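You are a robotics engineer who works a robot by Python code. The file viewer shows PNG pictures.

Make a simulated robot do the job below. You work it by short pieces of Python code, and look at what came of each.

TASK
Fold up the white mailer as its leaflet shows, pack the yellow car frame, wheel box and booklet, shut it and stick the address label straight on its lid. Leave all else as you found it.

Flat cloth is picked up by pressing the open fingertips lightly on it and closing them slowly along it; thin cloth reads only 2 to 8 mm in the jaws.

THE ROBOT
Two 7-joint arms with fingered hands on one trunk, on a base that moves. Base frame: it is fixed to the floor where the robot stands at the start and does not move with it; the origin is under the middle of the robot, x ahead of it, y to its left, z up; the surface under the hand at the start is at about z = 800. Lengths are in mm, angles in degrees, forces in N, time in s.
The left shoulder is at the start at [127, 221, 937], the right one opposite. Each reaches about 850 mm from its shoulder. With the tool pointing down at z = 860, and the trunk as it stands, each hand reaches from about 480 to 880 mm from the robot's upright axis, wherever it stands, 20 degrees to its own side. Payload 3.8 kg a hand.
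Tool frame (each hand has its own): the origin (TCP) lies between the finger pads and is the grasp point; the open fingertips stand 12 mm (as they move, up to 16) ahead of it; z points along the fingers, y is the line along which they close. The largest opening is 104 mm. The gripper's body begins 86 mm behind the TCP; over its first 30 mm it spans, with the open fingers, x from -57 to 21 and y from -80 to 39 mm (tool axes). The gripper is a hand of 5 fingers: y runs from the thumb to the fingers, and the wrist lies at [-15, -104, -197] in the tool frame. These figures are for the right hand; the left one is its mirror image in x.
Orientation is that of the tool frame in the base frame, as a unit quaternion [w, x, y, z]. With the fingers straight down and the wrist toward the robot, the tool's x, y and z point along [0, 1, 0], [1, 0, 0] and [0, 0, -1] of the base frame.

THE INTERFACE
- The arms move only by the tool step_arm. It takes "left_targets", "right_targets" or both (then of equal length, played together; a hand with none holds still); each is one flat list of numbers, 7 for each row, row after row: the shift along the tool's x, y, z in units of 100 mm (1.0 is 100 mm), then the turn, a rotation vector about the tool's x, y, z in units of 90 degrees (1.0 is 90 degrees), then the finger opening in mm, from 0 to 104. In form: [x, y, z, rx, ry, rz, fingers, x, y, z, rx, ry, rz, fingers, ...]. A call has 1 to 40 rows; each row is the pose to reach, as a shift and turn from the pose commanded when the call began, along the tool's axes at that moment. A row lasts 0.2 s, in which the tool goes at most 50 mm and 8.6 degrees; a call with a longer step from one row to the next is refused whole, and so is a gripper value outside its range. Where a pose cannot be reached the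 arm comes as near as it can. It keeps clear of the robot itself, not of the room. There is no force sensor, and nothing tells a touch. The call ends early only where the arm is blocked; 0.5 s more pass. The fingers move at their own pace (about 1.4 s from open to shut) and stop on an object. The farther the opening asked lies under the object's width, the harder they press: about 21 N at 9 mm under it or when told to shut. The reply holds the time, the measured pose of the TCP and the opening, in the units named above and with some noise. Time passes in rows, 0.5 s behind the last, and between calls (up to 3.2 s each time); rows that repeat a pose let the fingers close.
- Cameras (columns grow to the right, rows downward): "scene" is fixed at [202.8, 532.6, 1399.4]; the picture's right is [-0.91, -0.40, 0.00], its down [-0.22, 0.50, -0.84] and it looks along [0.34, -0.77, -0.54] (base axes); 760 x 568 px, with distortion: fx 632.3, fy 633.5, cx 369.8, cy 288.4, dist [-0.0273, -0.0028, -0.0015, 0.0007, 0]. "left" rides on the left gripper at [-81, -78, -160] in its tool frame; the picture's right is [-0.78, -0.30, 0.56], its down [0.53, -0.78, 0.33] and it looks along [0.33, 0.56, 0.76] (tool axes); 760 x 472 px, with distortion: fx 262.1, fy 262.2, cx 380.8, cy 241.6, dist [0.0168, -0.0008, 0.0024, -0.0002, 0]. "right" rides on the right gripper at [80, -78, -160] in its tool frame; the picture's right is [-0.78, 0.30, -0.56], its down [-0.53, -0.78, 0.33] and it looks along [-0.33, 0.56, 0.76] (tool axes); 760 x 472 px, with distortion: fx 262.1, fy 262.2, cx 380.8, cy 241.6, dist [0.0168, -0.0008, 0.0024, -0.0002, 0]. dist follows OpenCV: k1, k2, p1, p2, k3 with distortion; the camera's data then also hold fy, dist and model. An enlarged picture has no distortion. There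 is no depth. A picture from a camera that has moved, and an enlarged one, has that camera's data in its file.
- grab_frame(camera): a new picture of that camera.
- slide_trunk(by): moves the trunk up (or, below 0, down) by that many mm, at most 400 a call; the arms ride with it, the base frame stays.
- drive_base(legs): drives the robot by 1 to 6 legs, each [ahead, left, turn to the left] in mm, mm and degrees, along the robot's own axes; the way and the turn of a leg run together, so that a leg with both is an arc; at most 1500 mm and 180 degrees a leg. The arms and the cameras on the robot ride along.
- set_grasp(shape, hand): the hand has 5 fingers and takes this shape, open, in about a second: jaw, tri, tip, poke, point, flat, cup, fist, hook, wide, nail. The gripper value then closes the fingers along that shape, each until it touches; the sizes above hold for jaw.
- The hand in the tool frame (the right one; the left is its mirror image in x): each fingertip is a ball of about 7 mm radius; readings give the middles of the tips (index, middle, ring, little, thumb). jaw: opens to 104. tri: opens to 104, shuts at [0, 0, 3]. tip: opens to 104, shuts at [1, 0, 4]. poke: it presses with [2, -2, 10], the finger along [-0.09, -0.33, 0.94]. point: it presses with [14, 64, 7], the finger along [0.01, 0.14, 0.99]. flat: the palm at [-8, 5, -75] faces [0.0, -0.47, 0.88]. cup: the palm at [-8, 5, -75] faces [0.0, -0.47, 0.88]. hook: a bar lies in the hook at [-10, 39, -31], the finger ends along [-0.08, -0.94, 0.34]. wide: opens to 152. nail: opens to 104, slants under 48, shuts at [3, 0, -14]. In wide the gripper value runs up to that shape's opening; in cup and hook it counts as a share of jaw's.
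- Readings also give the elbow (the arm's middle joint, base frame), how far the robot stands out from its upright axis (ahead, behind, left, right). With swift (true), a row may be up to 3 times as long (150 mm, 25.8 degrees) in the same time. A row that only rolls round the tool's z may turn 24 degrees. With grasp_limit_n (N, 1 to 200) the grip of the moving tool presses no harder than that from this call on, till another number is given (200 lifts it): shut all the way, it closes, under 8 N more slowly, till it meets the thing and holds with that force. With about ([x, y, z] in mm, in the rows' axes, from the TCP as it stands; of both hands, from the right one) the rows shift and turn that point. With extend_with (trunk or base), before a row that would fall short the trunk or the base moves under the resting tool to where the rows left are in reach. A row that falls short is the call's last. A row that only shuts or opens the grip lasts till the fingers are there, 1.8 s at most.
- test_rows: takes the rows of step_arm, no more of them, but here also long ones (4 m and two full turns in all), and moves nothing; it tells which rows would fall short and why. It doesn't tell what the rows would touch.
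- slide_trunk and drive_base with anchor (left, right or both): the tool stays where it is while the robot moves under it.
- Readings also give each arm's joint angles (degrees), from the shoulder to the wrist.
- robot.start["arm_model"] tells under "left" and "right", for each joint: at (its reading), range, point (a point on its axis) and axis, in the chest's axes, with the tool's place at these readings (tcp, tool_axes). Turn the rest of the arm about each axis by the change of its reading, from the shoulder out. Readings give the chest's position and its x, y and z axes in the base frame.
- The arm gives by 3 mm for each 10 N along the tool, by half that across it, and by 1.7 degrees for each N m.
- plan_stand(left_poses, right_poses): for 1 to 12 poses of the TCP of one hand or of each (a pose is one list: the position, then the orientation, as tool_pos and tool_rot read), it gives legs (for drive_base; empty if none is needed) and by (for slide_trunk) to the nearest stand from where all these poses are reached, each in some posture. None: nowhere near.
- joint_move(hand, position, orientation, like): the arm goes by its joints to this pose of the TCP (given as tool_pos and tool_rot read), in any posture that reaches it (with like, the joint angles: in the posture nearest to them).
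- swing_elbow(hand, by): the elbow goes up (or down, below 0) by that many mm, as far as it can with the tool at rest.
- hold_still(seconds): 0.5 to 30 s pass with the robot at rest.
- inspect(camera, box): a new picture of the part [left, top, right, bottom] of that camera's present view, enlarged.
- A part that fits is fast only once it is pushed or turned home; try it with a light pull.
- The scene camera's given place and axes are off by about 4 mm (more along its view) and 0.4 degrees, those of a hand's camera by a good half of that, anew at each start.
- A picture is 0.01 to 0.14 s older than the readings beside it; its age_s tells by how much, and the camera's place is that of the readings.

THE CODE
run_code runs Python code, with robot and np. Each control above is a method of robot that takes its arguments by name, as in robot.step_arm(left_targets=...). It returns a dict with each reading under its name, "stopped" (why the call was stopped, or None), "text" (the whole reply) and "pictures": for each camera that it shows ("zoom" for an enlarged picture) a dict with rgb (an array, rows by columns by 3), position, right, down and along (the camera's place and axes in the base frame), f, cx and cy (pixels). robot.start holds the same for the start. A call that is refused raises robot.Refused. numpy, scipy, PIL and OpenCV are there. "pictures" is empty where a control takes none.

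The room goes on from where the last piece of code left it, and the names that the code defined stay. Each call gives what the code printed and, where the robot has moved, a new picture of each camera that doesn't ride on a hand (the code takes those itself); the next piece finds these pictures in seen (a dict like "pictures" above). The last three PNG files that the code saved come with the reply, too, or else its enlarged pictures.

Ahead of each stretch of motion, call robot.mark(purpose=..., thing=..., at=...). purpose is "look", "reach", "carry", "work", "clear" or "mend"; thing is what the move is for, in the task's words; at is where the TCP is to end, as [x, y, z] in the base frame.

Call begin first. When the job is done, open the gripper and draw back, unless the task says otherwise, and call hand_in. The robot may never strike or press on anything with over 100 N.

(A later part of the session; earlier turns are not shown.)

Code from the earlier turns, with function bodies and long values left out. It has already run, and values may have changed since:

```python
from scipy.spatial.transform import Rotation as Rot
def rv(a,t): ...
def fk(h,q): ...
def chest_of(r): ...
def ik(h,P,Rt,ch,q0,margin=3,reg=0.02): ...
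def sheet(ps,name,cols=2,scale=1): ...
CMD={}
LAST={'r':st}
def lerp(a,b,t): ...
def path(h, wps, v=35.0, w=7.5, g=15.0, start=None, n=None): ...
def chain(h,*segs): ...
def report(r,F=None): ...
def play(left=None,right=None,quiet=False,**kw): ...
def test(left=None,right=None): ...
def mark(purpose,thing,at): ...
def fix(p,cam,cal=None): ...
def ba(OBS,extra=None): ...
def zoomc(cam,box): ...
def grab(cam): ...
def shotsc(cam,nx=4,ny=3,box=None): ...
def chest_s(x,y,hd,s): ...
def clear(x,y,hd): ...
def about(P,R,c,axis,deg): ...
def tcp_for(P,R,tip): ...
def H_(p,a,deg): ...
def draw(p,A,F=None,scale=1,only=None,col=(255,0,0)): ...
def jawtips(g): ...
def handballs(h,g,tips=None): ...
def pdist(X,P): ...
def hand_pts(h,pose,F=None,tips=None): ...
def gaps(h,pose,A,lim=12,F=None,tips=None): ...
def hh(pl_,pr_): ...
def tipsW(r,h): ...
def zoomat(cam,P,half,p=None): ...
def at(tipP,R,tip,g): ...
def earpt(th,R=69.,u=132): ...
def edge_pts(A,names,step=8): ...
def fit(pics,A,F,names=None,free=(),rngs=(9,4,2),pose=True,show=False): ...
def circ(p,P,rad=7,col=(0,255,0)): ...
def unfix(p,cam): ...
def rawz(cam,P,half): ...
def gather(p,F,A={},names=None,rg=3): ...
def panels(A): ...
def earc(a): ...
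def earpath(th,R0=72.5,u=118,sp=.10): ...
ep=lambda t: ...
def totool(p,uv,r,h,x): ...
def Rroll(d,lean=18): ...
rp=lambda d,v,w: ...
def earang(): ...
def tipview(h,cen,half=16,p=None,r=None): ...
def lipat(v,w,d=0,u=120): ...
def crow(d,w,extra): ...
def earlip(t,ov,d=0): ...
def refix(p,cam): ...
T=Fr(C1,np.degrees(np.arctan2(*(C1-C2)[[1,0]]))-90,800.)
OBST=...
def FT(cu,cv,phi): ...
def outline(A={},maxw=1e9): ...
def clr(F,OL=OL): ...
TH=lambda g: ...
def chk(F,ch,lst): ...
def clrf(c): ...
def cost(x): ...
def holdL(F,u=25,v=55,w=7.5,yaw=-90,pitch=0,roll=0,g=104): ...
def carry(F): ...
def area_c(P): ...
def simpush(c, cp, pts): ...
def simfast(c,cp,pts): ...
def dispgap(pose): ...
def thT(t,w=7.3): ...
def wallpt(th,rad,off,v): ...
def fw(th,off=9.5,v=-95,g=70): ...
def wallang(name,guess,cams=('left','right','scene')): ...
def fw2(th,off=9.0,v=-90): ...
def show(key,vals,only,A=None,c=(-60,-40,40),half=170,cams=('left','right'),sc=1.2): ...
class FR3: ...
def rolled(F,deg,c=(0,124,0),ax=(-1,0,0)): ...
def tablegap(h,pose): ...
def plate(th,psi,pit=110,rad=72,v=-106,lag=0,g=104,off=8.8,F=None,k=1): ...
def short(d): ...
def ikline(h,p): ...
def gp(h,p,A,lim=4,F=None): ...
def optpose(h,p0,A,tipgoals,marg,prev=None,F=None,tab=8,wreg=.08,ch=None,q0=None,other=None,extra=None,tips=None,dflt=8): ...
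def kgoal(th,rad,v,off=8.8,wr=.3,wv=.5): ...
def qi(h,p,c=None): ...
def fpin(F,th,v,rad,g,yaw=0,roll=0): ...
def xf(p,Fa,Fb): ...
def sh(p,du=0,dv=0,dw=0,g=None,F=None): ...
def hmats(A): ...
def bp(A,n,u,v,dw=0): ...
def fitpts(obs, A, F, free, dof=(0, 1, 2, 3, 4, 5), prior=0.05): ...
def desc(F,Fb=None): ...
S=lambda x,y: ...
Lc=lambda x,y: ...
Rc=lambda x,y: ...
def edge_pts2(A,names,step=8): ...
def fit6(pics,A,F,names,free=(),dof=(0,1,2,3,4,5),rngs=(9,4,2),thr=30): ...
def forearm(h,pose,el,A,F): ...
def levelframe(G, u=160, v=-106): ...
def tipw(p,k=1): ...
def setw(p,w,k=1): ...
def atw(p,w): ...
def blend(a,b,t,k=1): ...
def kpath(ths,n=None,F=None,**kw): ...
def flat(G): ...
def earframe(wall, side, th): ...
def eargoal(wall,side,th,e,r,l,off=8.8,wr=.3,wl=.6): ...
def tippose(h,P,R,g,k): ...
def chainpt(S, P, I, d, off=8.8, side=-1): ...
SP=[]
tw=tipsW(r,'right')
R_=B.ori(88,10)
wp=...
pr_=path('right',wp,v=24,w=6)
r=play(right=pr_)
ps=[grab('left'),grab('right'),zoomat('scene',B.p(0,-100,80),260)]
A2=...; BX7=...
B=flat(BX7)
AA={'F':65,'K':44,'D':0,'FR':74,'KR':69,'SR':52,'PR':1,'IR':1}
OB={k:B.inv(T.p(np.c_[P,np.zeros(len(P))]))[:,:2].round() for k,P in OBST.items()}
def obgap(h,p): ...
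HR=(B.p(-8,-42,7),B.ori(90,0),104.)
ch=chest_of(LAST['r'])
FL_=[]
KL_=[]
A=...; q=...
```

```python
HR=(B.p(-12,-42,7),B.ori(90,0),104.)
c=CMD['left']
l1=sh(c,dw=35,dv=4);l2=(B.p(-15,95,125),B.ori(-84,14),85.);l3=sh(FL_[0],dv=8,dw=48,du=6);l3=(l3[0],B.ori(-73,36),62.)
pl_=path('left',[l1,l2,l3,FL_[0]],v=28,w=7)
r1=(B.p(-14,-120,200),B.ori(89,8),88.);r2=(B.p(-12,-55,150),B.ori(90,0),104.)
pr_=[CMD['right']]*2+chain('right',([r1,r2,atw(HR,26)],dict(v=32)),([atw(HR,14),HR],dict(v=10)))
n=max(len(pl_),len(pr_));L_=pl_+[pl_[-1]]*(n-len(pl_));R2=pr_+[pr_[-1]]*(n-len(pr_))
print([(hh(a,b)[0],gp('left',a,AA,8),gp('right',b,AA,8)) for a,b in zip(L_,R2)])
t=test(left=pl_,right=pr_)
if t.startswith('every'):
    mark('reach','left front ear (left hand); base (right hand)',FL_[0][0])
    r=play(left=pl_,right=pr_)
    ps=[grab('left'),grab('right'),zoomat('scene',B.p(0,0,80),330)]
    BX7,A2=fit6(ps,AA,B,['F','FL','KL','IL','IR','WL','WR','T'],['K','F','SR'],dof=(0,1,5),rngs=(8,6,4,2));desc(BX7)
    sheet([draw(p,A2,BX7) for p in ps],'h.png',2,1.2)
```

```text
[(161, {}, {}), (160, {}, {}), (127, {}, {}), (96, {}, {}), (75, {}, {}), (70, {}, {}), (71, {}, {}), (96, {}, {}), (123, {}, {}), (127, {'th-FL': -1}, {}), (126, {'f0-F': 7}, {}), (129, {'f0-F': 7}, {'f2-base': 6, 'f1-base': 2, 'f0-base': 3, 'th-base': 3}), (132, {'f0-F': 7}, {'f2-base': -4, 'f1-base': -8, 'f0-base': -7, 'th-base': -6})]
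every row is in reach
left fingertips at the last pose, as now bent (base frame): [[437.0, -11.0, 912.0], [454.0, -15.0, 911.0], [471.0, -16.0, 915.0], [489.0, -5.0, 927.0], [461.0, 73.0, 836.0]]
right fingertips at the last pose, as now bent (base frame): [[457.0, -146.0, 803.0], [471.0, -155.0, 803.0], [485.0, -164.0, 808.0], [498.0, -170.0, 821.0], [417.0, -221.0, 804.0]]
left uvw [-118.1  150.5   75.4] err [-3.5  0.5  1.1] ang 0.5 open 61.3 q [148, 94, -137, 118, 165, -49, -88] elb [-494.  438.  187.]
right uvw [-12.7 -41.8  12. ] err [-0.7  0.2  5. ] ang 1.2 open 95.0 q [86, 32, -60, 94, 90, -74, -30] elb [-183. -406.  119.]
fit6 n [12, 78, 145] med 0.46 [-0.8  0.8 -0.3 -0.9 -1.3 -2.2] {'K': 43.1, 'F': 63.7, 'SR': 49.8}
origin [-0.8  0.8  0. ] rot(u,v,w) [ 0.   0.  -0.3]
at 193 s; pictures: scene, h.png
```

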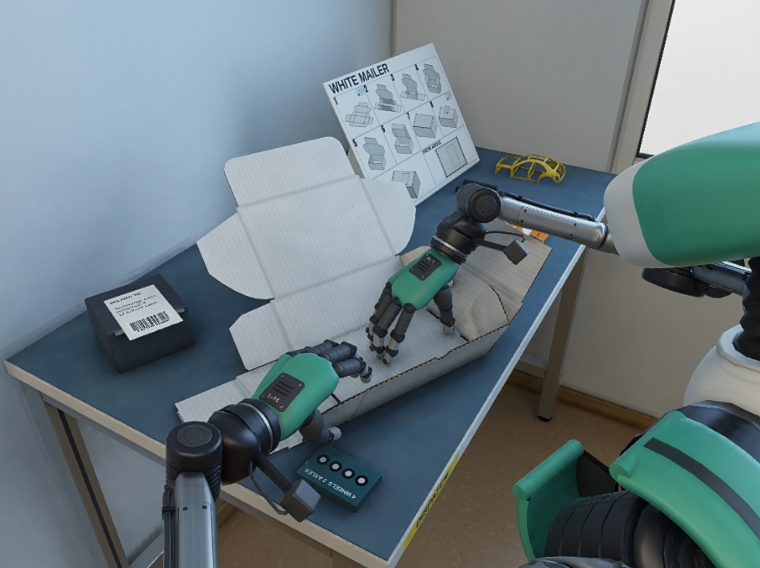

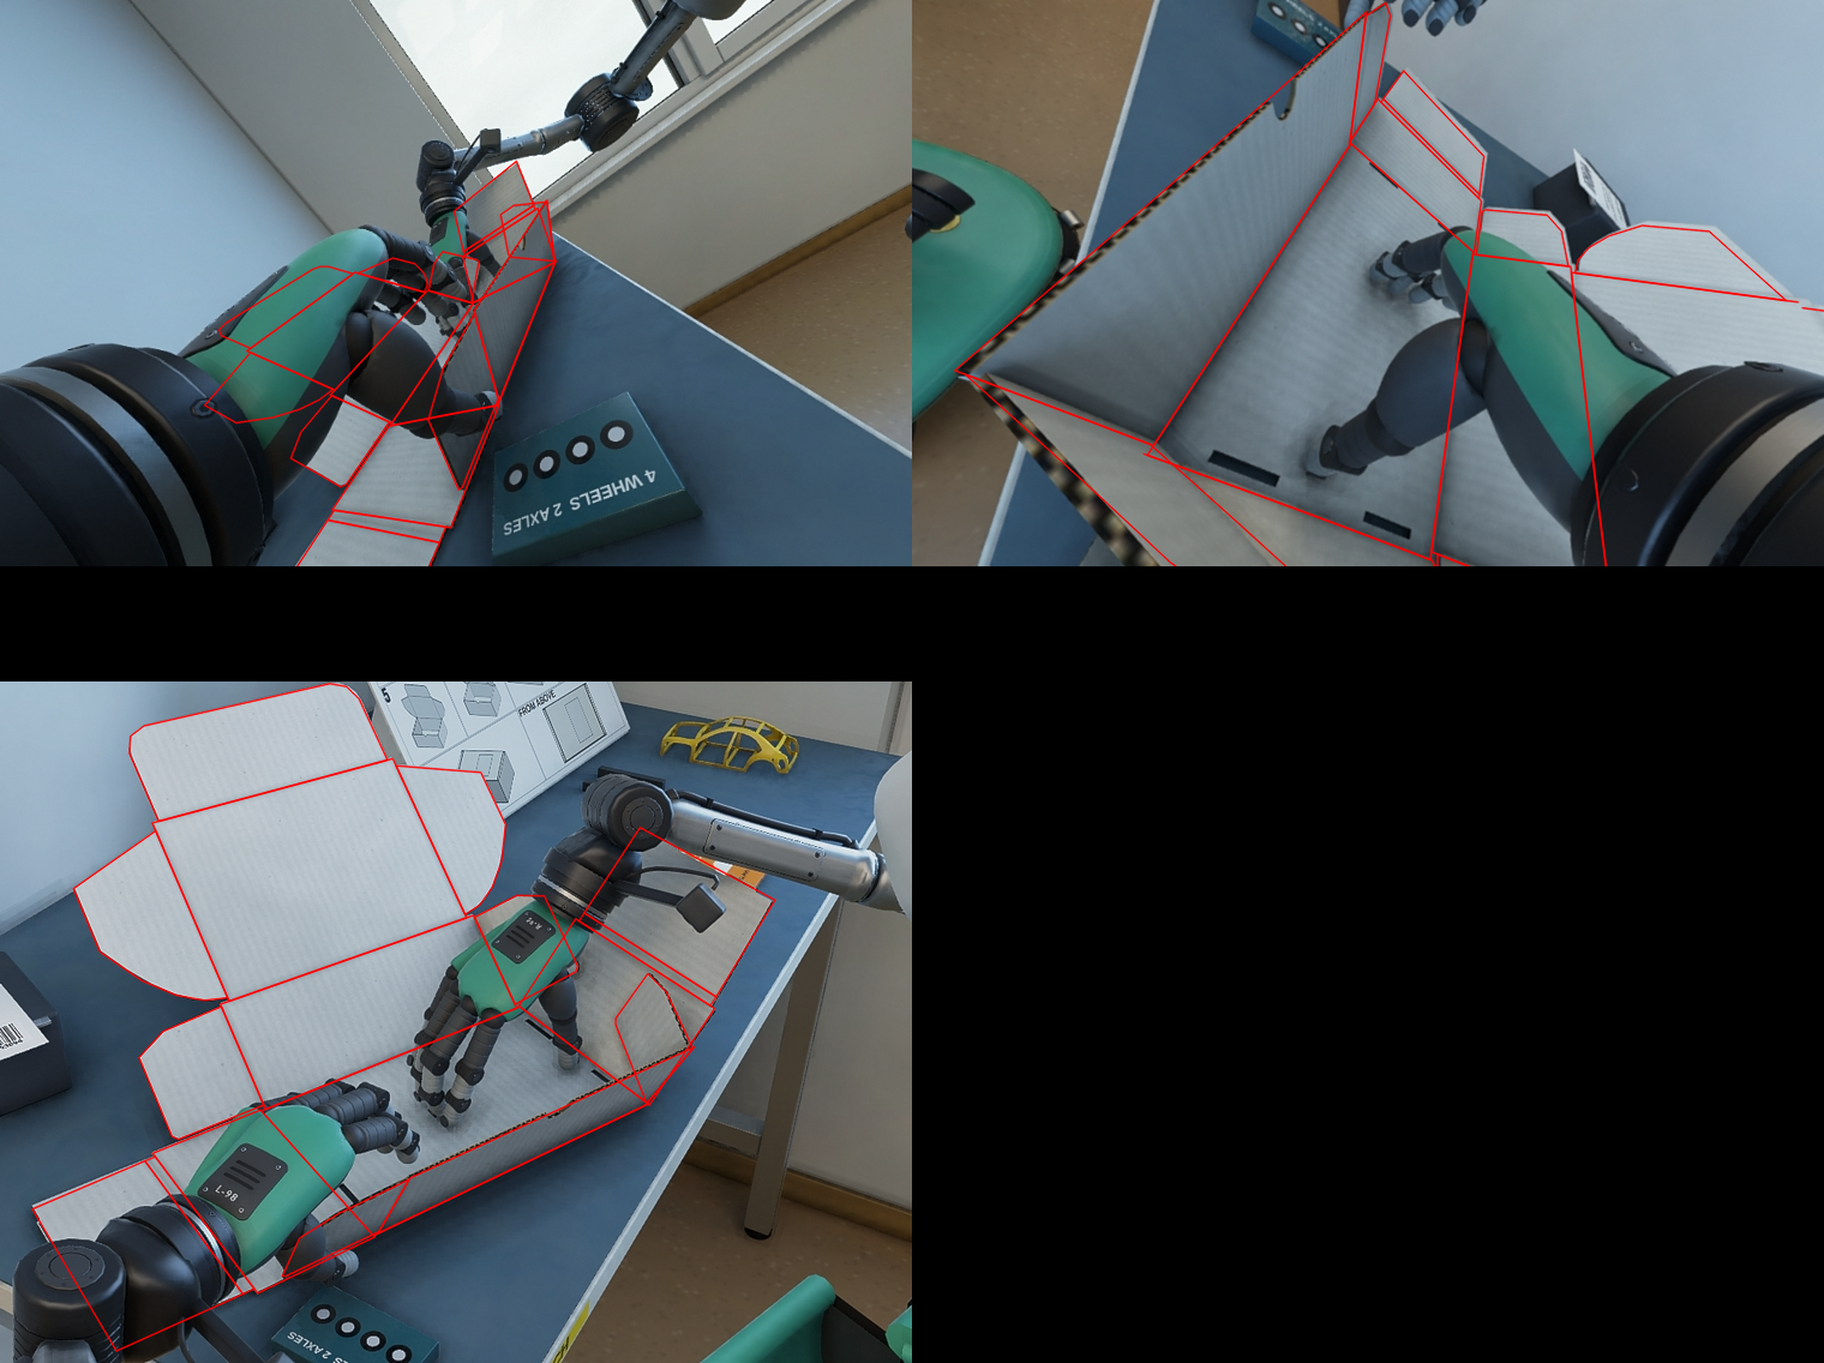

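```python
pl_=path('left',FL_[1:],v=16,w=6);pl_+=[pl_[-1]]
t=test(left=pl_)
if t.startswith('every'):
    mark('work','left front ear: fold it in',pl_[-1][0])
    r=play(left=pl_)
    ps=[grab('left'),grab('right'),zoomat('scene',B.p(-40,80,60),180)]
    A={**AA,'F':60,'FL':150}
    sheet([draw(p,A,B,only=['F','FL','base','KL']) for p in ps],'h.png',2,1.0)
```

```text
left hand would fall short: row 1, 2, 3, 4, 5, 6, 7, 8, 9 (row 1: joint 3, 5 at its end (1 is at the shoulder); short by 9.0 mm and 0.0 degrees; another posture of the arm reaches the last pose; with extend_with the robot looks for a place from which the rows are in reach)
left fingertips at the last pose, as now bent (base frame): [[400.0, -87.0, 904.0], [412.0, -98.0, 904.0], [425.0, -109.0, 908.0], [440.0, -116.0, 919.0], [450.0, -42.0, 870.0]]
at 195 s; pictures: scene
```

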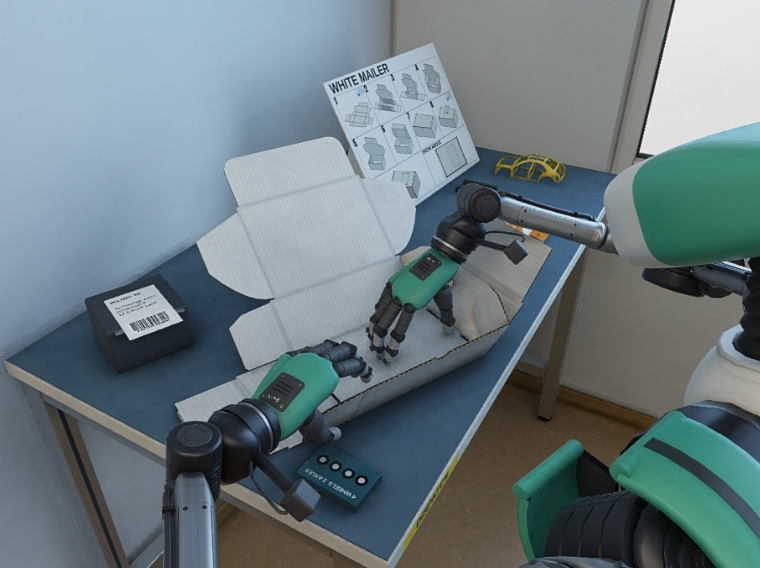

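```python
ch=chest_of(LAST['r']);q0=np.array(LAST['r']['left_joint angles'],float);c=CMD['left']
def fkw(h,q,ch):
    t,R,pts,_=fk(h,q);return ch[0]+ch[1]@t,ch[1]@R,ch[0]+ch[1]@pts[3]
for seed in ([21,41,15,117,115,-77,-53],[30,60,-5,117,135,-65,-60],[40,75,-25,117,150,-55,-75],[90,80,-75,118,150,-52,-80]):
    q,e,a,el=ik('left',c[0],c[1],ch,np.array(seed,float))
    dev=[]
    for t in np.linspace(0,1,9):
        P,R,_=fkw('left',q0+(q-q0)*t,ch);dev.append(((P-c[0])@B.R).round().astype(int).tolist())
    print(q.round(),round(e,1),B.inv(el).round(),dev[2::2])
```

```text
[ 22.  41.  15. 117. 116. -77. -53.] 0.0 [-460.  344.   -8.] [[-17, -51, 2], [-28, -111, 16], [-16, -110, 37], [0, 0, 0]]
[ 15.  59.  11. 117. 131. -64. -62.] 0.0 [-484.  397.   57.] [[-9, -32, -1], [-14, -76, 5], [-8, -78, 15], [0, 0, 0]]
[ 10.  71.  10. 117. 144. -56. -72.] 0.0 [-492.  421.  110.] [[-5, -18, -2], [-6, -47, 0], [-3, -51, 5], [0, 0, 0]]
[ 11.  69.  10. 117. 142. -57. -70.] 0.0 [-491.  417.  102.] [[-6, -20, -2], [-7, -52, 1], [-4, -55, 7], [0, 0, 0]]
at 195 s; pictures: none, as the robot has not moved
```

```python
best=[]
for tgt,nm in((c,'same'),(sh(c,du=-12,dw=6),'back'),(sh(c,du=-10,dv=15,dw=8),'backleft')):
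  for seed in ([-32,86,43,118,163,-49,-88],[-10,80,25,118,155,-52,-80],[10,71,10,117,144,-56,-72],[15,59,11,117,131,-64,-62]):
    q,e,a,el=ik('left',tgt[0],tgt[1],ch,np.array(seed,float));P0,R0,_=fkw('left',q0,ch)
    g=[];dev=[]
    for t in np.linspace(0,1,13):
        P,R,_=fkw('left',q0+(q-q0)*t,ch);p=(P,R,60.);dev.append((P-c[0])@B.R)
        d=gp('left',p,{**AA,'F':63.5},30);g.append(min(list(d.values())+list(obgap('left',p).values())+[30]))
    dev=np.array(dev);print(nm,q.round(),'e%.0f'%e,'dev',dev.min(0).round(),dev.max(0).round(),'gap',min(g))
```

```text
same [ -5.  84.  17. 117. 161. -50. -85.] e0 dev [ -4. -19.  -1.] [-0.  2.  1.] gap 5
same [ -5.  84.  17. 117. 161. -50. -85.] e0 dev [ -4. -19.  -1.] [-0.  2.  1.] gap 5
same [ 10.  71.  10. 117. 144. -56. -72.] e0 dev [ -6. -54.  -2.] [0. 0. 5.] gap 1
same [ 15.  59.  11. 117. 131. -64. -62.] e0 dev [-14. -85.  -1.] [ 0.  0. 15.] gap -3
back [-26.  83.  39. 119. 161. -51. -85.] e0 dev [-12. -28.   0.] [-4.  0.  6.] gap 6
back [-10.  80.  25. 119. 155. -52. -80.] e0 dev [-12. -38.  -0.] [-4.  0.  7.] gap 5
back [  4.  69.  17. 119. 142. -57. -70.] e0 dev [-15. -65.  -0.] [-4.  0. 12.] gap 4
back [ 12.  58.  16. 119. 131. -64. -61.] e0 dev [-23. -91.   0.] [-4.  0. 21.] gap 3
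backleft [-26.  83.  39. 117. 161. -53. -84.] e0 dev [-10. -22.   1.] [-4. 15.  8.] gap 7
backleft [-10.  79.  26. 117. 155. -55. -80.] e0 dev [-10. -32.   1.] [-4. 15.  9.] gap 6
backleft [  4.  69.  18. 117. 143. -60. -70.] e0 dev [-12. -58.   1.] [-4. 15. 15.] gap 4
backleft [ 12.  58.  17. 117. 132. -67. -62.] e0 dev [-18. -83.   1.] [-4. 15. 25.] gap 1
at 195 s; pictures: none, as the robot has not moved
```

```python
def R2q(R): x,y,z,w=Rot.from_matrix(R).as_quat();return [float(w),float(x),float(y),float(z)]
tgt=sh(c,du=-10,dv=15,dw=8)
mark('mend','left arm: unwind the shoulder from its joint limits',tgt[0])
r=robot.joint_move(hand='left',position=[float(x) for x in tgt[0]],orientation=R2q(tgt[1]),like=[-10,79,26,117,155,-55,-80]);LAST['r']=r
CMD['left']=tgt;report(r)
pl_=path('left',FL_[1:],v=16,w=6);pl_+=[pl_[-1]]
t=test(left=pl_)
```

```text
left uvw [-125.1  166.    82. ] err [-0.5  1.  -0.3] ang 0.1 open 61.3 q [-4, 76, 23, 117, 151, -56, -76] elb [-504.  427.  138.]
right uvw [-12.2 -40.7  12.8] err [-0.2  1.3  5.8] ang 1.3 open 91.8 q [86, 32, -60, 94, 90, -75, -30] elb [-182. -406.  114.]
every row is in reach
left fingertips at the last pose, as now bent (base frame): [[402.0, -88.0, 903.0], [414.0, -100.0, 903.0], [427.0, -111.0, 907.0], [441.0, -118.0, 918.0], [453.0, -44.0, 869.0]]
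at 201 s; pictures: scene
```

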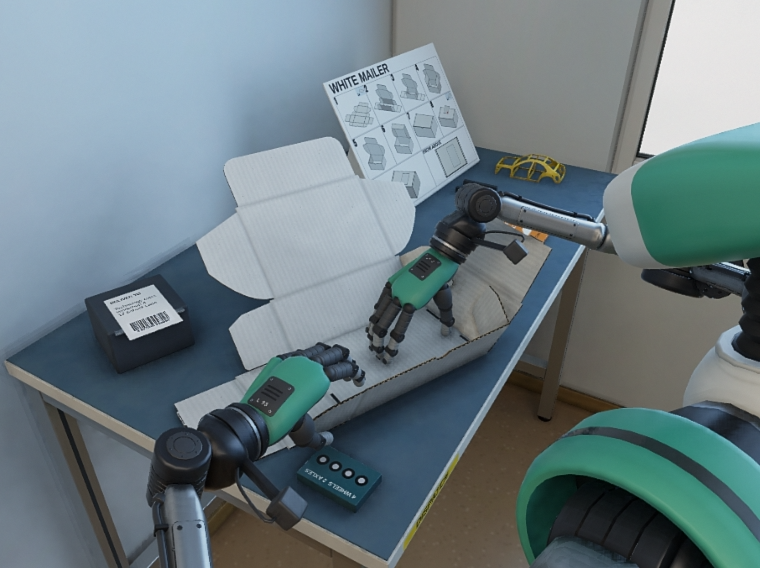

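```python
mark('work','left front ear: fold it in',pl_[-1][0])
r=play(left=pl_)
ps=[grab('left'),grab('right'),zoomat('scene',B.p(-40,80,60),180)]
A={**AA,'F':60,'FL':150}
sheet([draw(p,A,B,only=['F','FL','base','KL']) for p in ps],'h.png',2,1.0)
```

```text
left uvw [-83.2  52.1  91. ] err [-0.5 -0.4  1.7] ang 0.3 open 50.6 q [73, 46, -40, 96, 126, -86, -61] elb [-307.  355.   96.]
right uvw [-12.3 -40.7  12.7] err [-0.3  1.3  5.7] ang 1.3 open 92.0 q [86, 32, -60, 94, 90, -75, -30] elb [-182. -409.  116.]
at 204 s; pictures: scene, h.png
```

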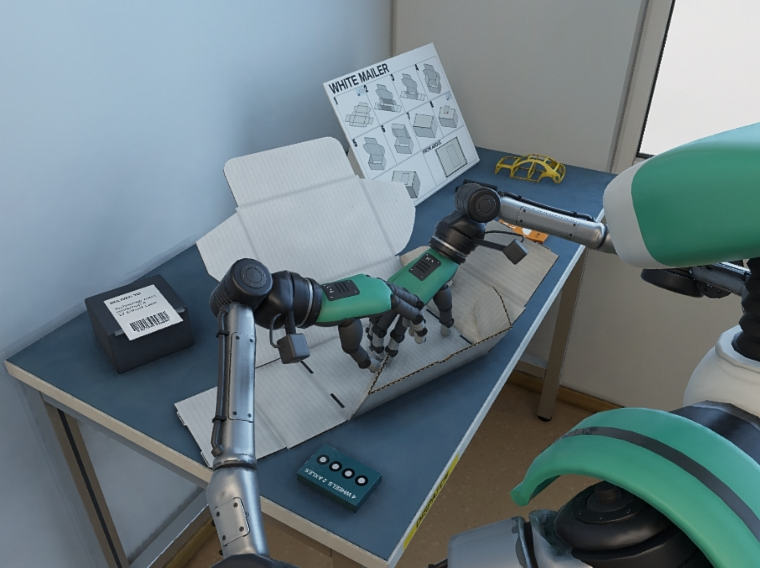

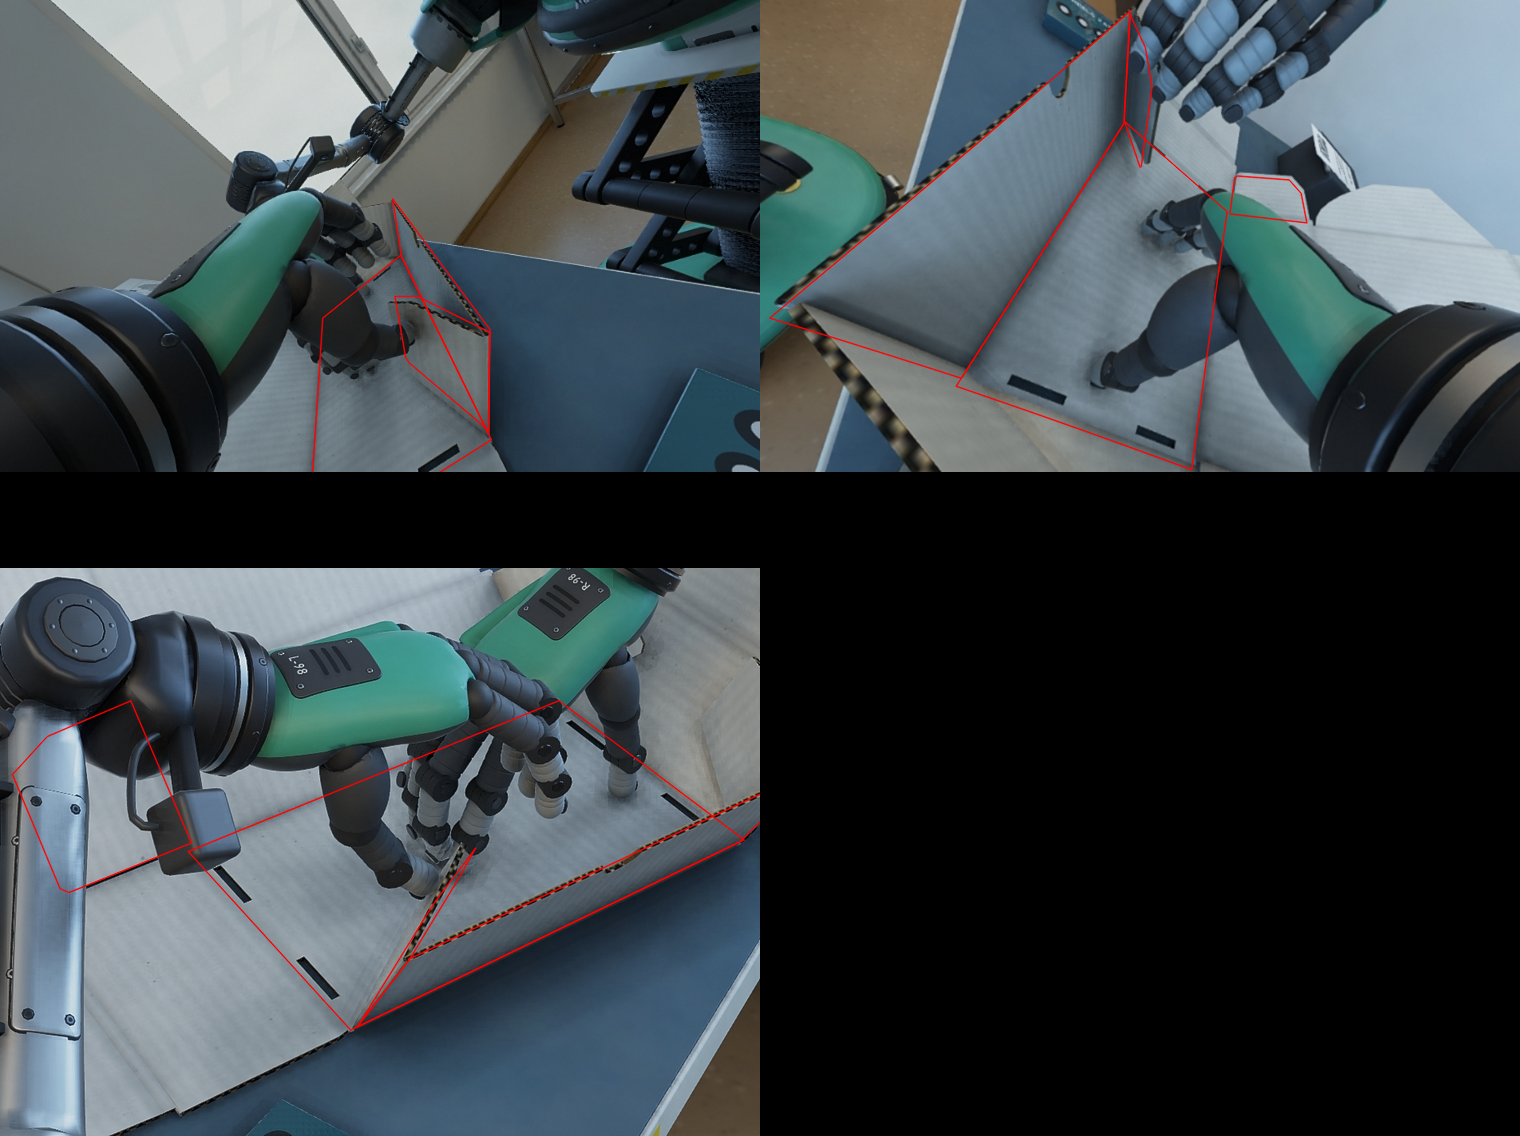

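```python
ch=chest_of(LAST['r']);q=np.array(LAST['r']['left_joint angles'],float)
KL_=[]
for e,th,l,off,yaw,pit,roll,g in((0,43,92,15,-78,48,40,60),(0,43,66,15,-78,48,40,60),(8,44,65,8.8,-78,48,40,60),(25,46,61,8.8,-80,45,39,60),(45,47,57,8.8,-84,40,36,60),(70,46,55,8.8,-88,34,33,60),(90,45,55,8.8,-90,28,30,56),(110,43,55,8.8,-90,22,30,50),(130,41,55,8.8,-90,16,32,44),(152,38,54,8.8,-90,12,36,38)):
    Pg,Wt=eargoal(1,1,th,e,54,l,off=off)
    R=B.R@rv([0,1,0],-np.radians(roll))@B.R.T@B.ori(yaw,pit)
    p=tippose('left',Pg,R,g,4);A={**AA,'K':th,'FL':82,'KL':e,'F':62};q,e_,a,el=ik('left',p[0],p[1],ch,q)
    print(e,Pg.round(),tablegap('left',p),gp('left',p,A,10),hh(p,HR)[0],obgap('left',p),q.round().astype(int).tolist(),round(e_+3*a));KL_.append(p)
Pg,_=eargoal(-1,1,59,156,60,53);nud=tippose('left',Pg,B.ori(-104,27),50,4);print(Pg,tipw(FL_[-1],4))
b1=tippose('left',(-54,108,80),B.ori(-92,33),55,4);b2=tippose('left',(-35,160,84),B.ori(-86,38),60,4)
b3=tippose('left',(60,212,78),lerp(b2,KL_[0],.7)[1],60,4);b4=tippose('left',(116,216,46),KL_[0][1],60,4)
pl_=path('left',[nud],n=1)+path('left',[b1,b2,b3,b4,KL_[0]],start=nud,v=26,w=7.5)
A={**AA,'K':43,'FL':82,'F':62}
print([(gp('left',p,A,8),obgap('left',p)) for p in pl_[3:]])
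t=test(left=pl_+path('left',KL_[1:],start=KL_[0],v=16,w=6))
```

```text
0 [129. 213.  27.] (-5, 'cam') {} 151 {'disp': 27} [79, 30, -27, 34, 132, -93, -128] 0
0 [129. 187.  27.] (-5, 'cam') {'th-KL': -5, 'cam-IL': -3} 128 {} [75, 30, -27, 42, 132, -88, -126] 0
8 [118. 187.  39.] (7, 'cam') {'th-KL': -9, 'cam-IL': 8} 125 {} [72, 33, -26, 50, 134, -86, -123] 0
25 [104. 180.  53.] (32, 'cam') {'th-KL': -6} 115 {} [69, 36, -26, 60, 132, -82, -117] 0
45 [ 91. 168.  64.] (56, 'th') {'th-KL': -4} 99 {} [70, 39, -29, 68, 128, -78, -108] 0
70 [ 82. 148.  74.] (66, 'th') {'th-KL': -1} 79 {} [74, 41, -34, 75, 123, -76, -99] 0
90 [ 79. 130.  79.] (71, 'th') {'th-KL': -1} 62 {} [77, 41, -38, 78, 117, -75, -91] 0
110 [ 81. 110.  78.] (70, 'th') {'th-KL': -1} 48 {} [79, 40, -41, 82, 111, -71, -85] 0
130 [89. 92. 73.] (65, 'th') {'th-KL': -1} 37 {} [81, 39, -45, 85, 103, -67, -80] 0
152 [101.  77.  61.] (53, 'th') {'th-KL': -1} 24 {} [81, 38, -47, 87, 97, -62, -79] 0
[-84.83335353  76.1613732   68.2732296 ] [-76.83364202  79.86869233  71.56836862]
[({'th-FL': -9}, {}), ({}, {}), ({}, {}), ({}, {}), ({}, {}), ({}, {}), ({}, {}), ({}, {}), ({}, {}), ({}, {'disp': 27})]
every row is in reach
left fingertips at the last pose, as now bent (base frame): [[560.0, -187.0, 866.0], [571.0, -194.0, 876.0], [581.0, -199.0, 889.0], [586.0, -202.0, 908.0], [604.0, -139.0, 860.0]]
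at 206 s; pictures: scene
```

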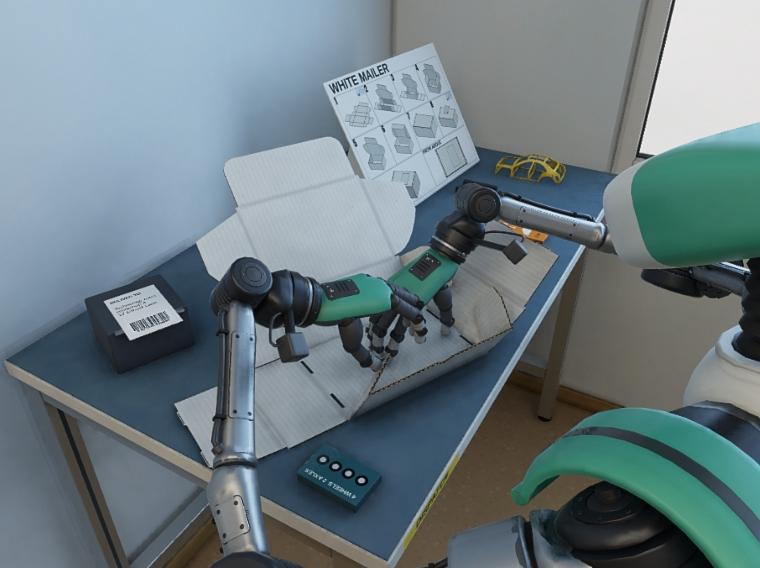

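```python
q=np.array(LAST['r']['left_joint angles'],float);KL_=[]
for e,th,l,off,yaw,pit,roll,g in((0,43,92,15,-76,46,22,60),(0,43,67,15,-76,46,22,60),(8,44,65,8.8,-76,46,24,60),(25,46,61,8.8,-80,44,28,60),(45,47,57,8.8,-84,40,30,60),(70,46,55,8.8,-88,34,30,60),(90,45,55,8.8,-90,28,30,56),(110,43,55,8.8,-90,22,30,50),(130,41,55,8.8,-90,16,32,44),(154,38,54,8.8,-90,12,36,38)):
    Pg,Wt=eargoal(1,1,th,e,55,l,off=off)
    R=B.R@rv([0,1,0],-np.radians(roll))@B.R.T@B.ori(yaw,pit)
    p=tippose('left',Pg,R,g,4);A={**AA,'K':th,'FL':82,'KL':e,'F':62};q,e_,a,el=ik('left',p[0],p[1],ch,q)
    if e<50: print(e,Pg.round(),tablegap('left',p),gp('left',p,A,10),hh(p,HR)[0],obgap('left',p),q.round().astype(int).tolist(),round(e_+3*a))
    KL_.append(p)
b3=tippose('left',(60,212,78),lerp(b2,KL_[0],.7)[1],60,4);b4=tippose('left',(116,216,46),KL_[0][1],60,4)
pl_=path('left',[nud],n=1)+[nud]+path('left',[b1,b2,b3,b4,KL_[0]],start=nud,v=26,w=7.5)
print(min(tablegap('left',p)[0] for p in pl_))
t=test(left=pl_+path('left',KL_[1:],start=KL_[0],v=16,w=6))
if t.startswith('every') and min(tablegap('left',p)[0] for p in pl_+KL_)>10:
    mark('reach','left back ear',KL_[0][0])
    r=play(left=pl_)
    ps=[grab('left'),grab('right'),zoomat('scene',B.p(0,50,80),300)]
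    BX7,A2=fit6(ps,{**AA,'FL':82,'F':61,'K':43,'SR':50},B,['F','FL','KL','IL','IR','WL','WR','T'],['K','F','SR','FL'],dof=(0,1,5),rngs=(10,6,4,2));desc(BX7)
    sheet([draw(p,A2,BX7) for p in ps],'h.png',2,1.2)
```

```text
0 [130. 213.  28.] (20, 'th') {} 159 {'disp': 27} [84, 29, -32, 31, 130, -90, -110] 0
0 [130. 188.  28.] (20, 'th') {'th-KL': -5} 138 {} [80, 30, -32, 40, 130, -85, -107] 0
8 [119. 187.  40.] (32, 'th') {'th-KL': -9} 132 {} [76, 33, -30, 49, 131, -82, -105] 0
25 [105. 180.  54.] (46, 'th') {'th-KL': -6} 119 {} [74, 36, -30, 57, 131, -82, -105] 0
45 [ 92. 168.  65.] (57, 'th') {'th-KL': -4} 102 {} [74, 38, -31, 65, 128, -80, -102] 0
20
every row is in reach
left fingertips at the last pose, as now bent (base frame): [[560.0, -189.0, 866.0], [572.0, -196.0, 876.0], [582.0, -201.0, 889.0], [587.0, -203.0, 907.0], [604.0, -141.0, 859.0]]
left uvw [124.7 189.1  57.4] err [0.3 0.  0.1] ang 0.2 open 60.1 q [83, 28, -27, 30, 125, -91, -109] elb [-242.  293.  115.]
right uvw [-13.4 -40.3  12.7] err [-1.4  1.7  5.7] ang 1.4 open 91.4 q [86, 32, -60, 94, 90, -74, -30] elb [-182. -409.  116.]
fit6 n [50, 61, 110] med 0.50 [-0.   1.3 -0.2  0.4 -0.1  1.2 -0.1] {'K': 43.4, 'F': 60.9, 'SR': 51.2, 'FL': 81.9}
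origin [-0.   1.3  0. ] rot(u,v,w) [ 0.   0.  -0.2]
at 212 s; pictures: scene, h.png
```

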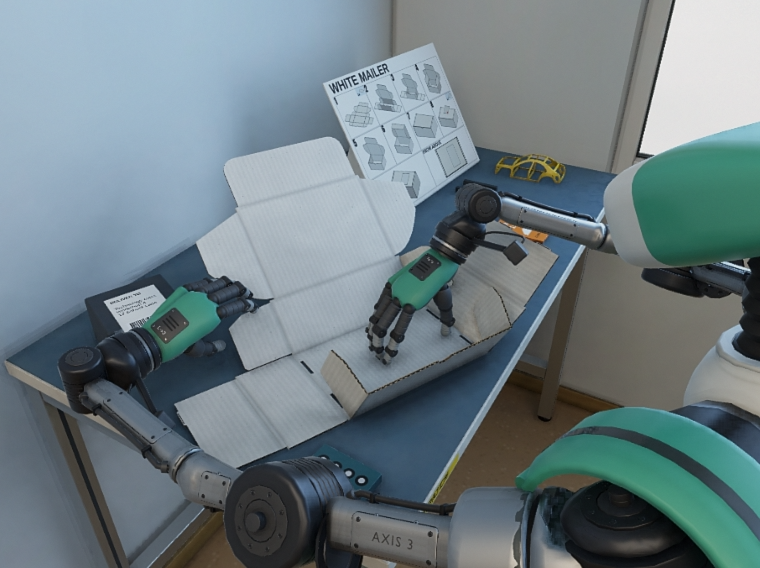

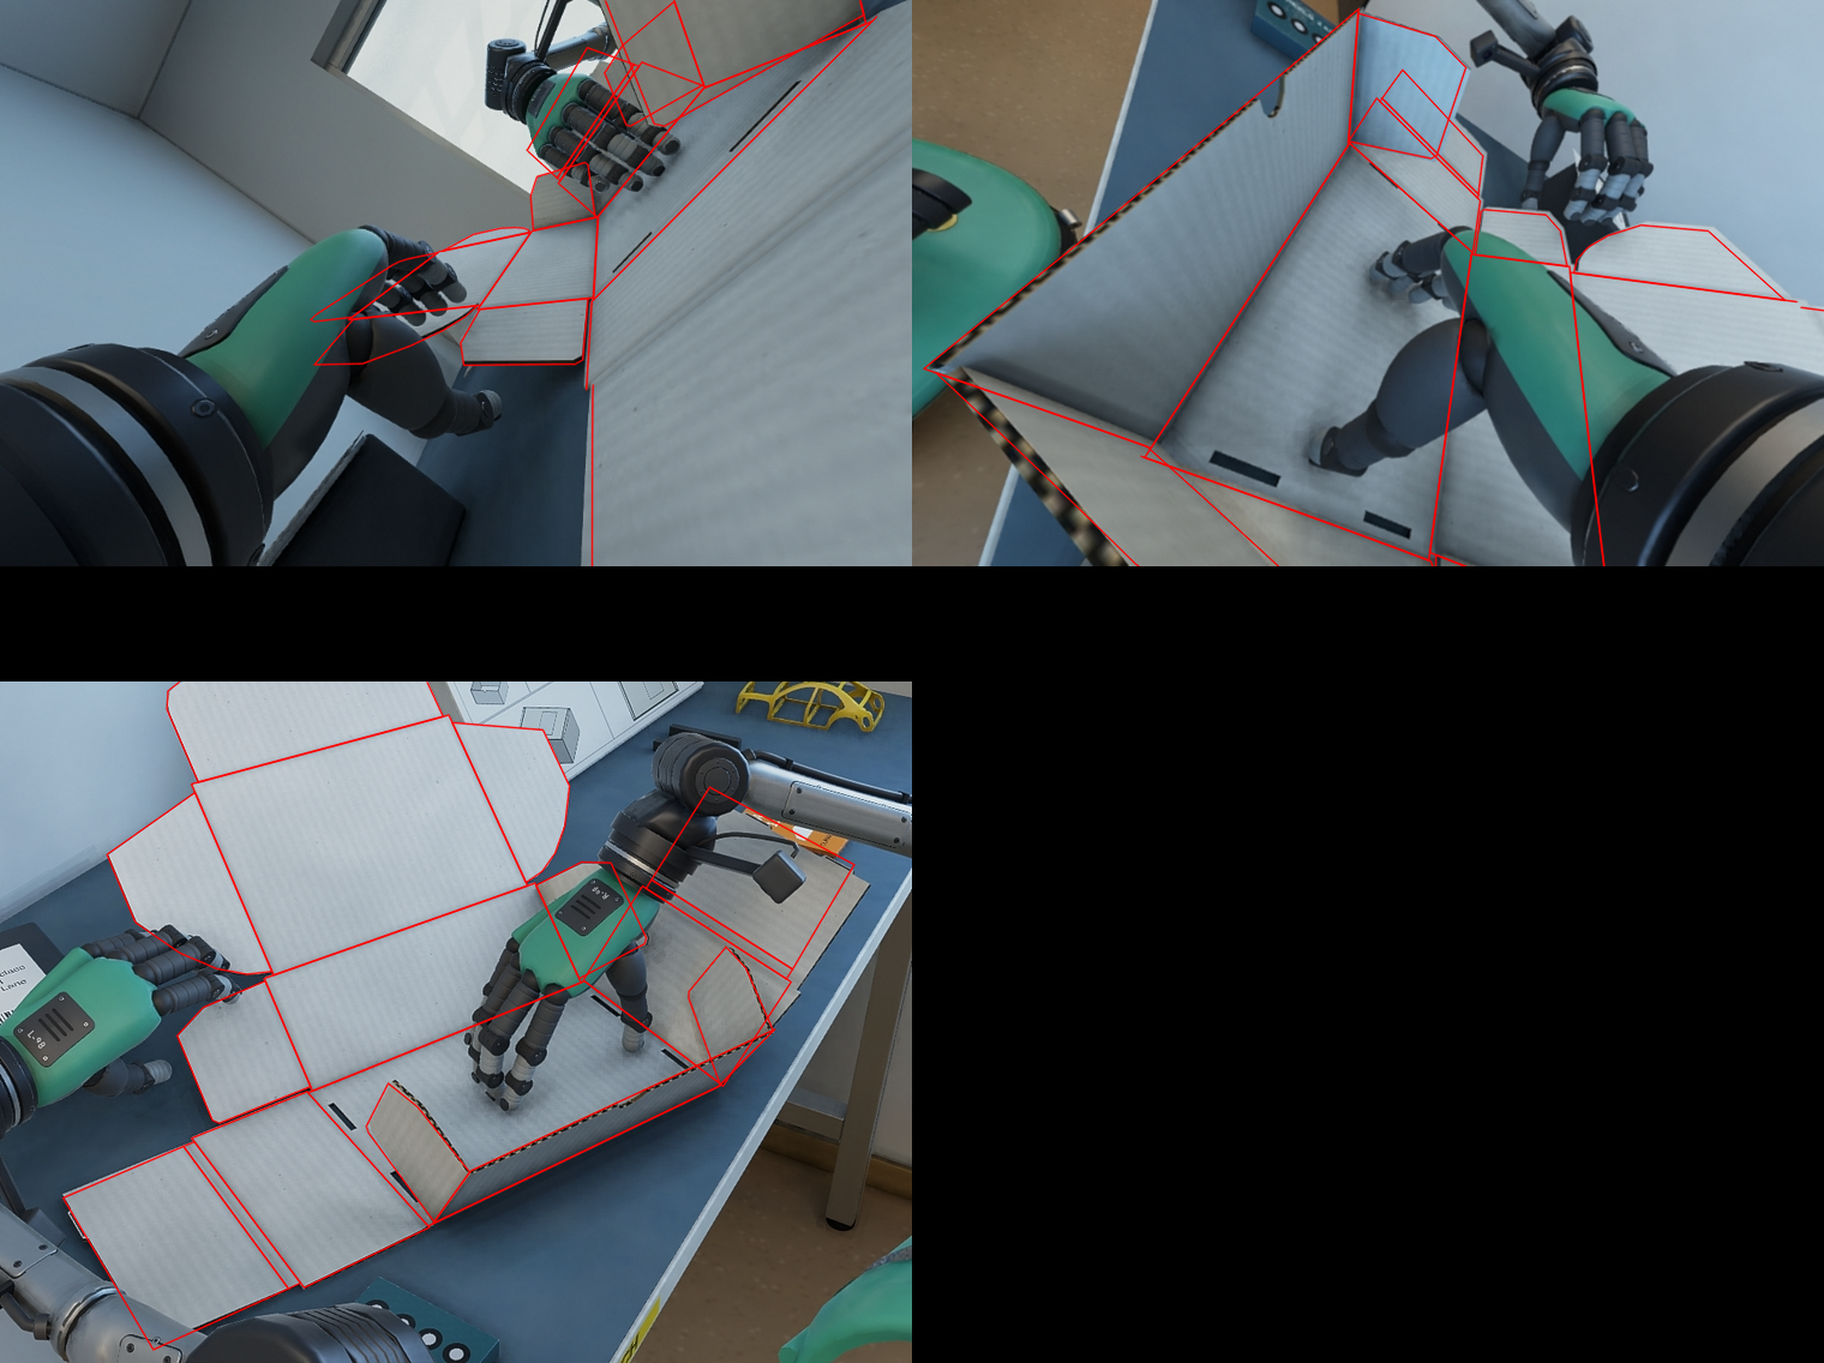

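```python
pl_=path('left',KL_[1:],v=16,w=6);pl_+=[pl_[-1]]
mark('work','left back ear: fold it in',pl_[-1][0])
r=play(left=pl_)
ps=[grab('left'),grab('right'),zoomat('scene',B.p(60,80,60),180)]
A={**AA,'F':61,'FL':84,'K':38,'KL':152}
sheet([draw(p,A,B,only=['K','FL','base','KL']) for p in ps],'h.png',2,1.0)
```

```text
left uvw [99.9 50.6 67.5] err [1.5 0.1 0.5] ang 0.3 open 39.3 q [80, 37, -46, 86, 96, -63, -80] elb [-270.  321.  102.]
right uvw [-13.5 -40.2  12.5] err [-1.5  1.8  5.5] ang 1.1 open 90.6 q [86, 32, -60, 94, 90, -74, -30] elb [-182. -406.  117.]
at 216 s; pictures: scene, h.png
```

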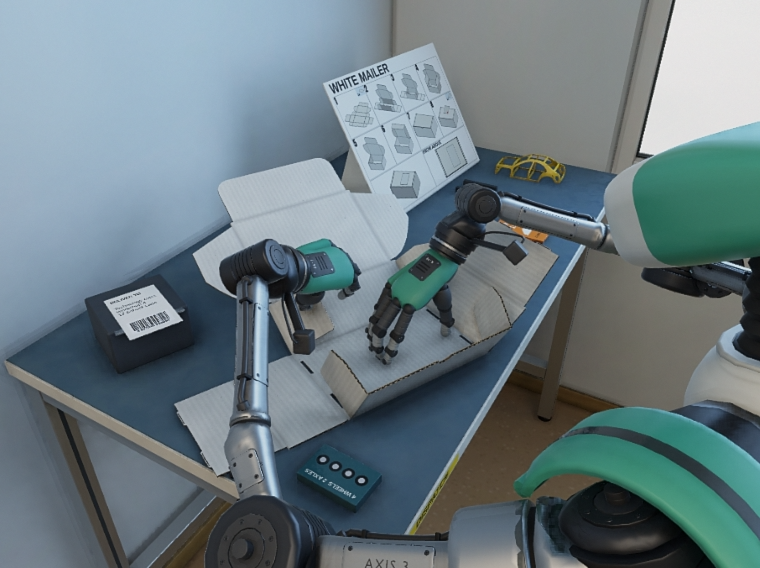

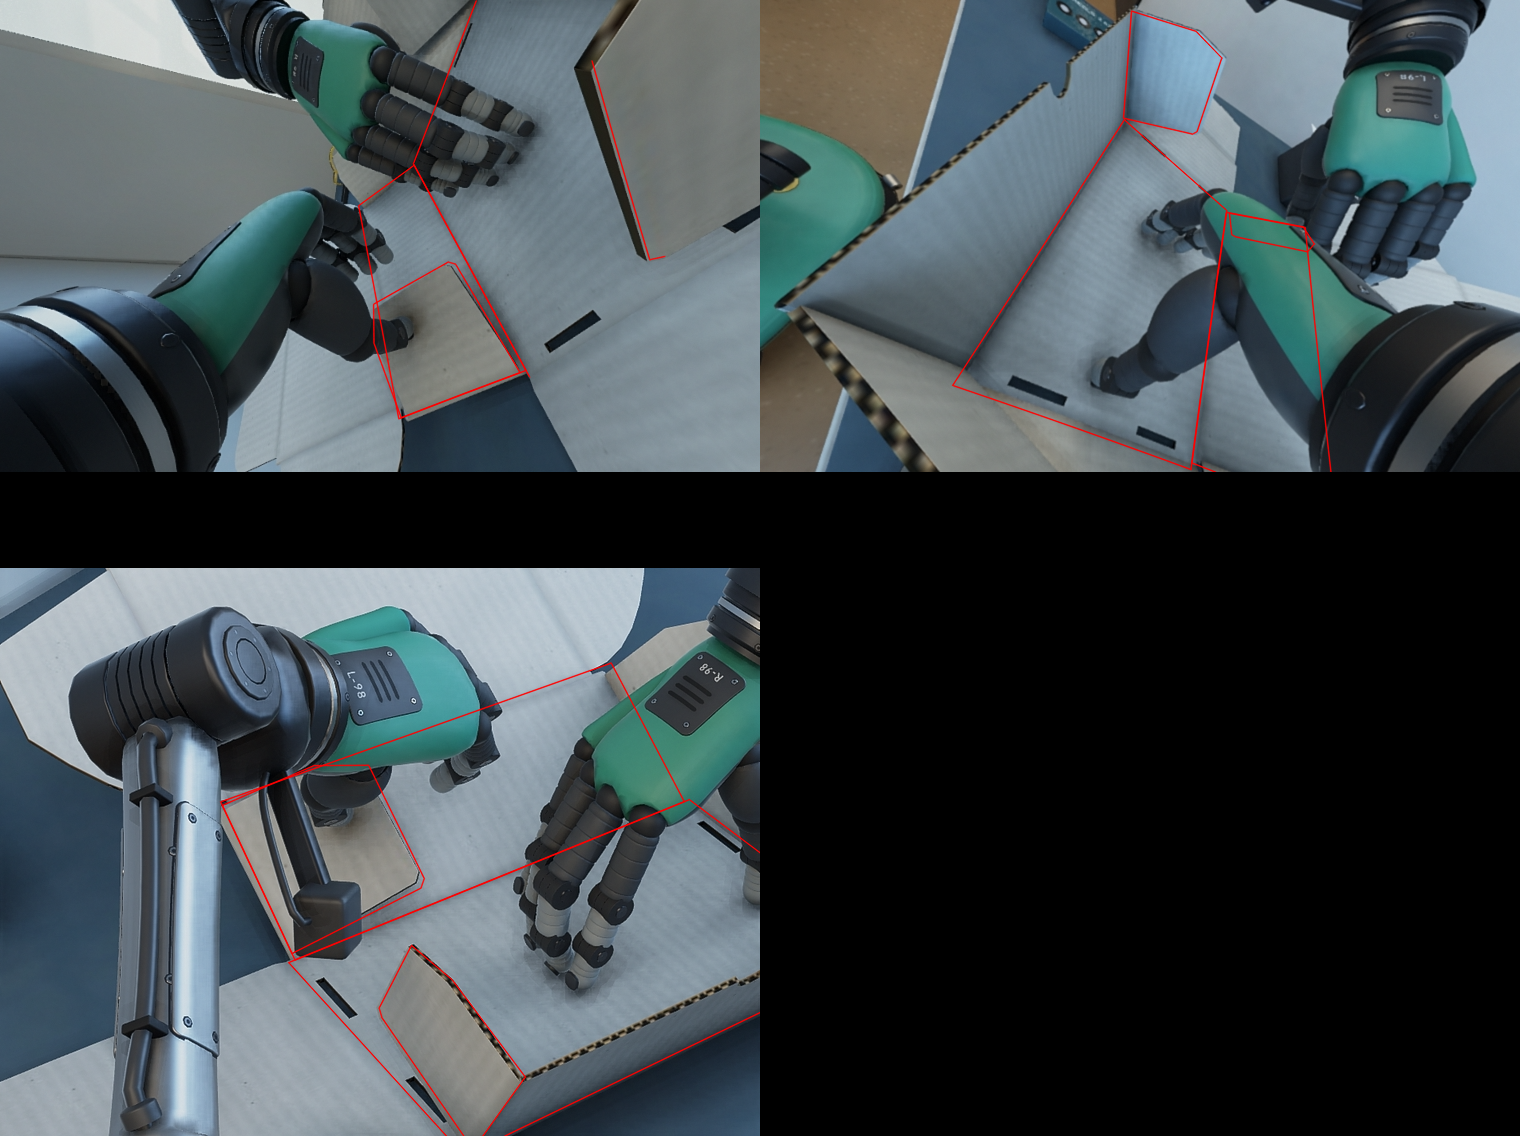

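```python
def earpinch(th,e,r,l,roll,g,wall=1,side=1):
    P,_=eargoal(wall,side,th,e,r,l,off=0)
    return (B.p(P),B.R@rv([0,1,0],-np.radians(roll))@B.R.T@B.ori(-90*side,0),g)
PP0=earpinch(40,86,36,56,10,40)
pl_=path('left',[KL_[8],sh(KL_[7],dw=-2),PP0],v=16,w=6)
A={**AA,'F':61,'FL':84,'K':40,'KL':84}
print(gp('left',PP0,A,15),hh(PP0,CMD['right']),qi('left',PP0,chest_of(LAST['r'])))
t=test(left=pl_)
if t.startswith('every'):
    mark('reach','left back ear',PP0[0])
    r=play(left=pl_)
    ps=[grab('left'),grab('right'),zoomat('scene',B.p(60,0,100),400),zoomat('scene',B.p(60,110,60),130)]
    BX7,A2=fit6(ps[:3],{**A,'SR':47},B,['F','FL','IL','IR','WL','WR','T'],['K','F','SR','FL'],dof=(0,1,5),rngs=(14,10,6,4,2));desc(BX7)
    sheet([draw(p,A2,BX7) for p in ps],'h.png',2,1.2)
```

```text
{} (73, np.str_('f1'), np.str_('f3')) ([96, 36, -57, 70, 101, -86, -67], 0, [-249.0, 319.0, 164.0])
every row is in reach
left fingertips at the last pose, as now bent (base frame): [[581.0, -106.0, 863.0], [595.0, -115.0, 866.0], [609.0, -124.0, 872.0], [617.0, -132.0, 887.0], [614.0, -64.0, 865.0]]
left uvw [ 70.2 127.4  67.2] err [-0.8  2.5 -0.3] ang 0.3 open 40.0 q [93, 35, -52, 70, 98, -88, -67] elb [-247.  316.  155.]
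right uvw [-13.3 -40.2  13.2] err [-1.3  1.8  6.2] ang 1.5 open 96.8 q [86, 32, -60, 94, 90, -74, -30] elb [-182. -408.  116.]
fit6 n [40, 40, 64] med 0.96 [-0.3  4.4 -0.2 -4.   0.1 -6.8  2. ] {'K': 36.0, 'F': 61.1, 'SR': 40.2, 'FL': 86.0}
origin [-0.3  4.4  0. ] rot(u,v,w) [ 0.   0.  -0.2]
at 221 s; pictures: scene, h.png
```

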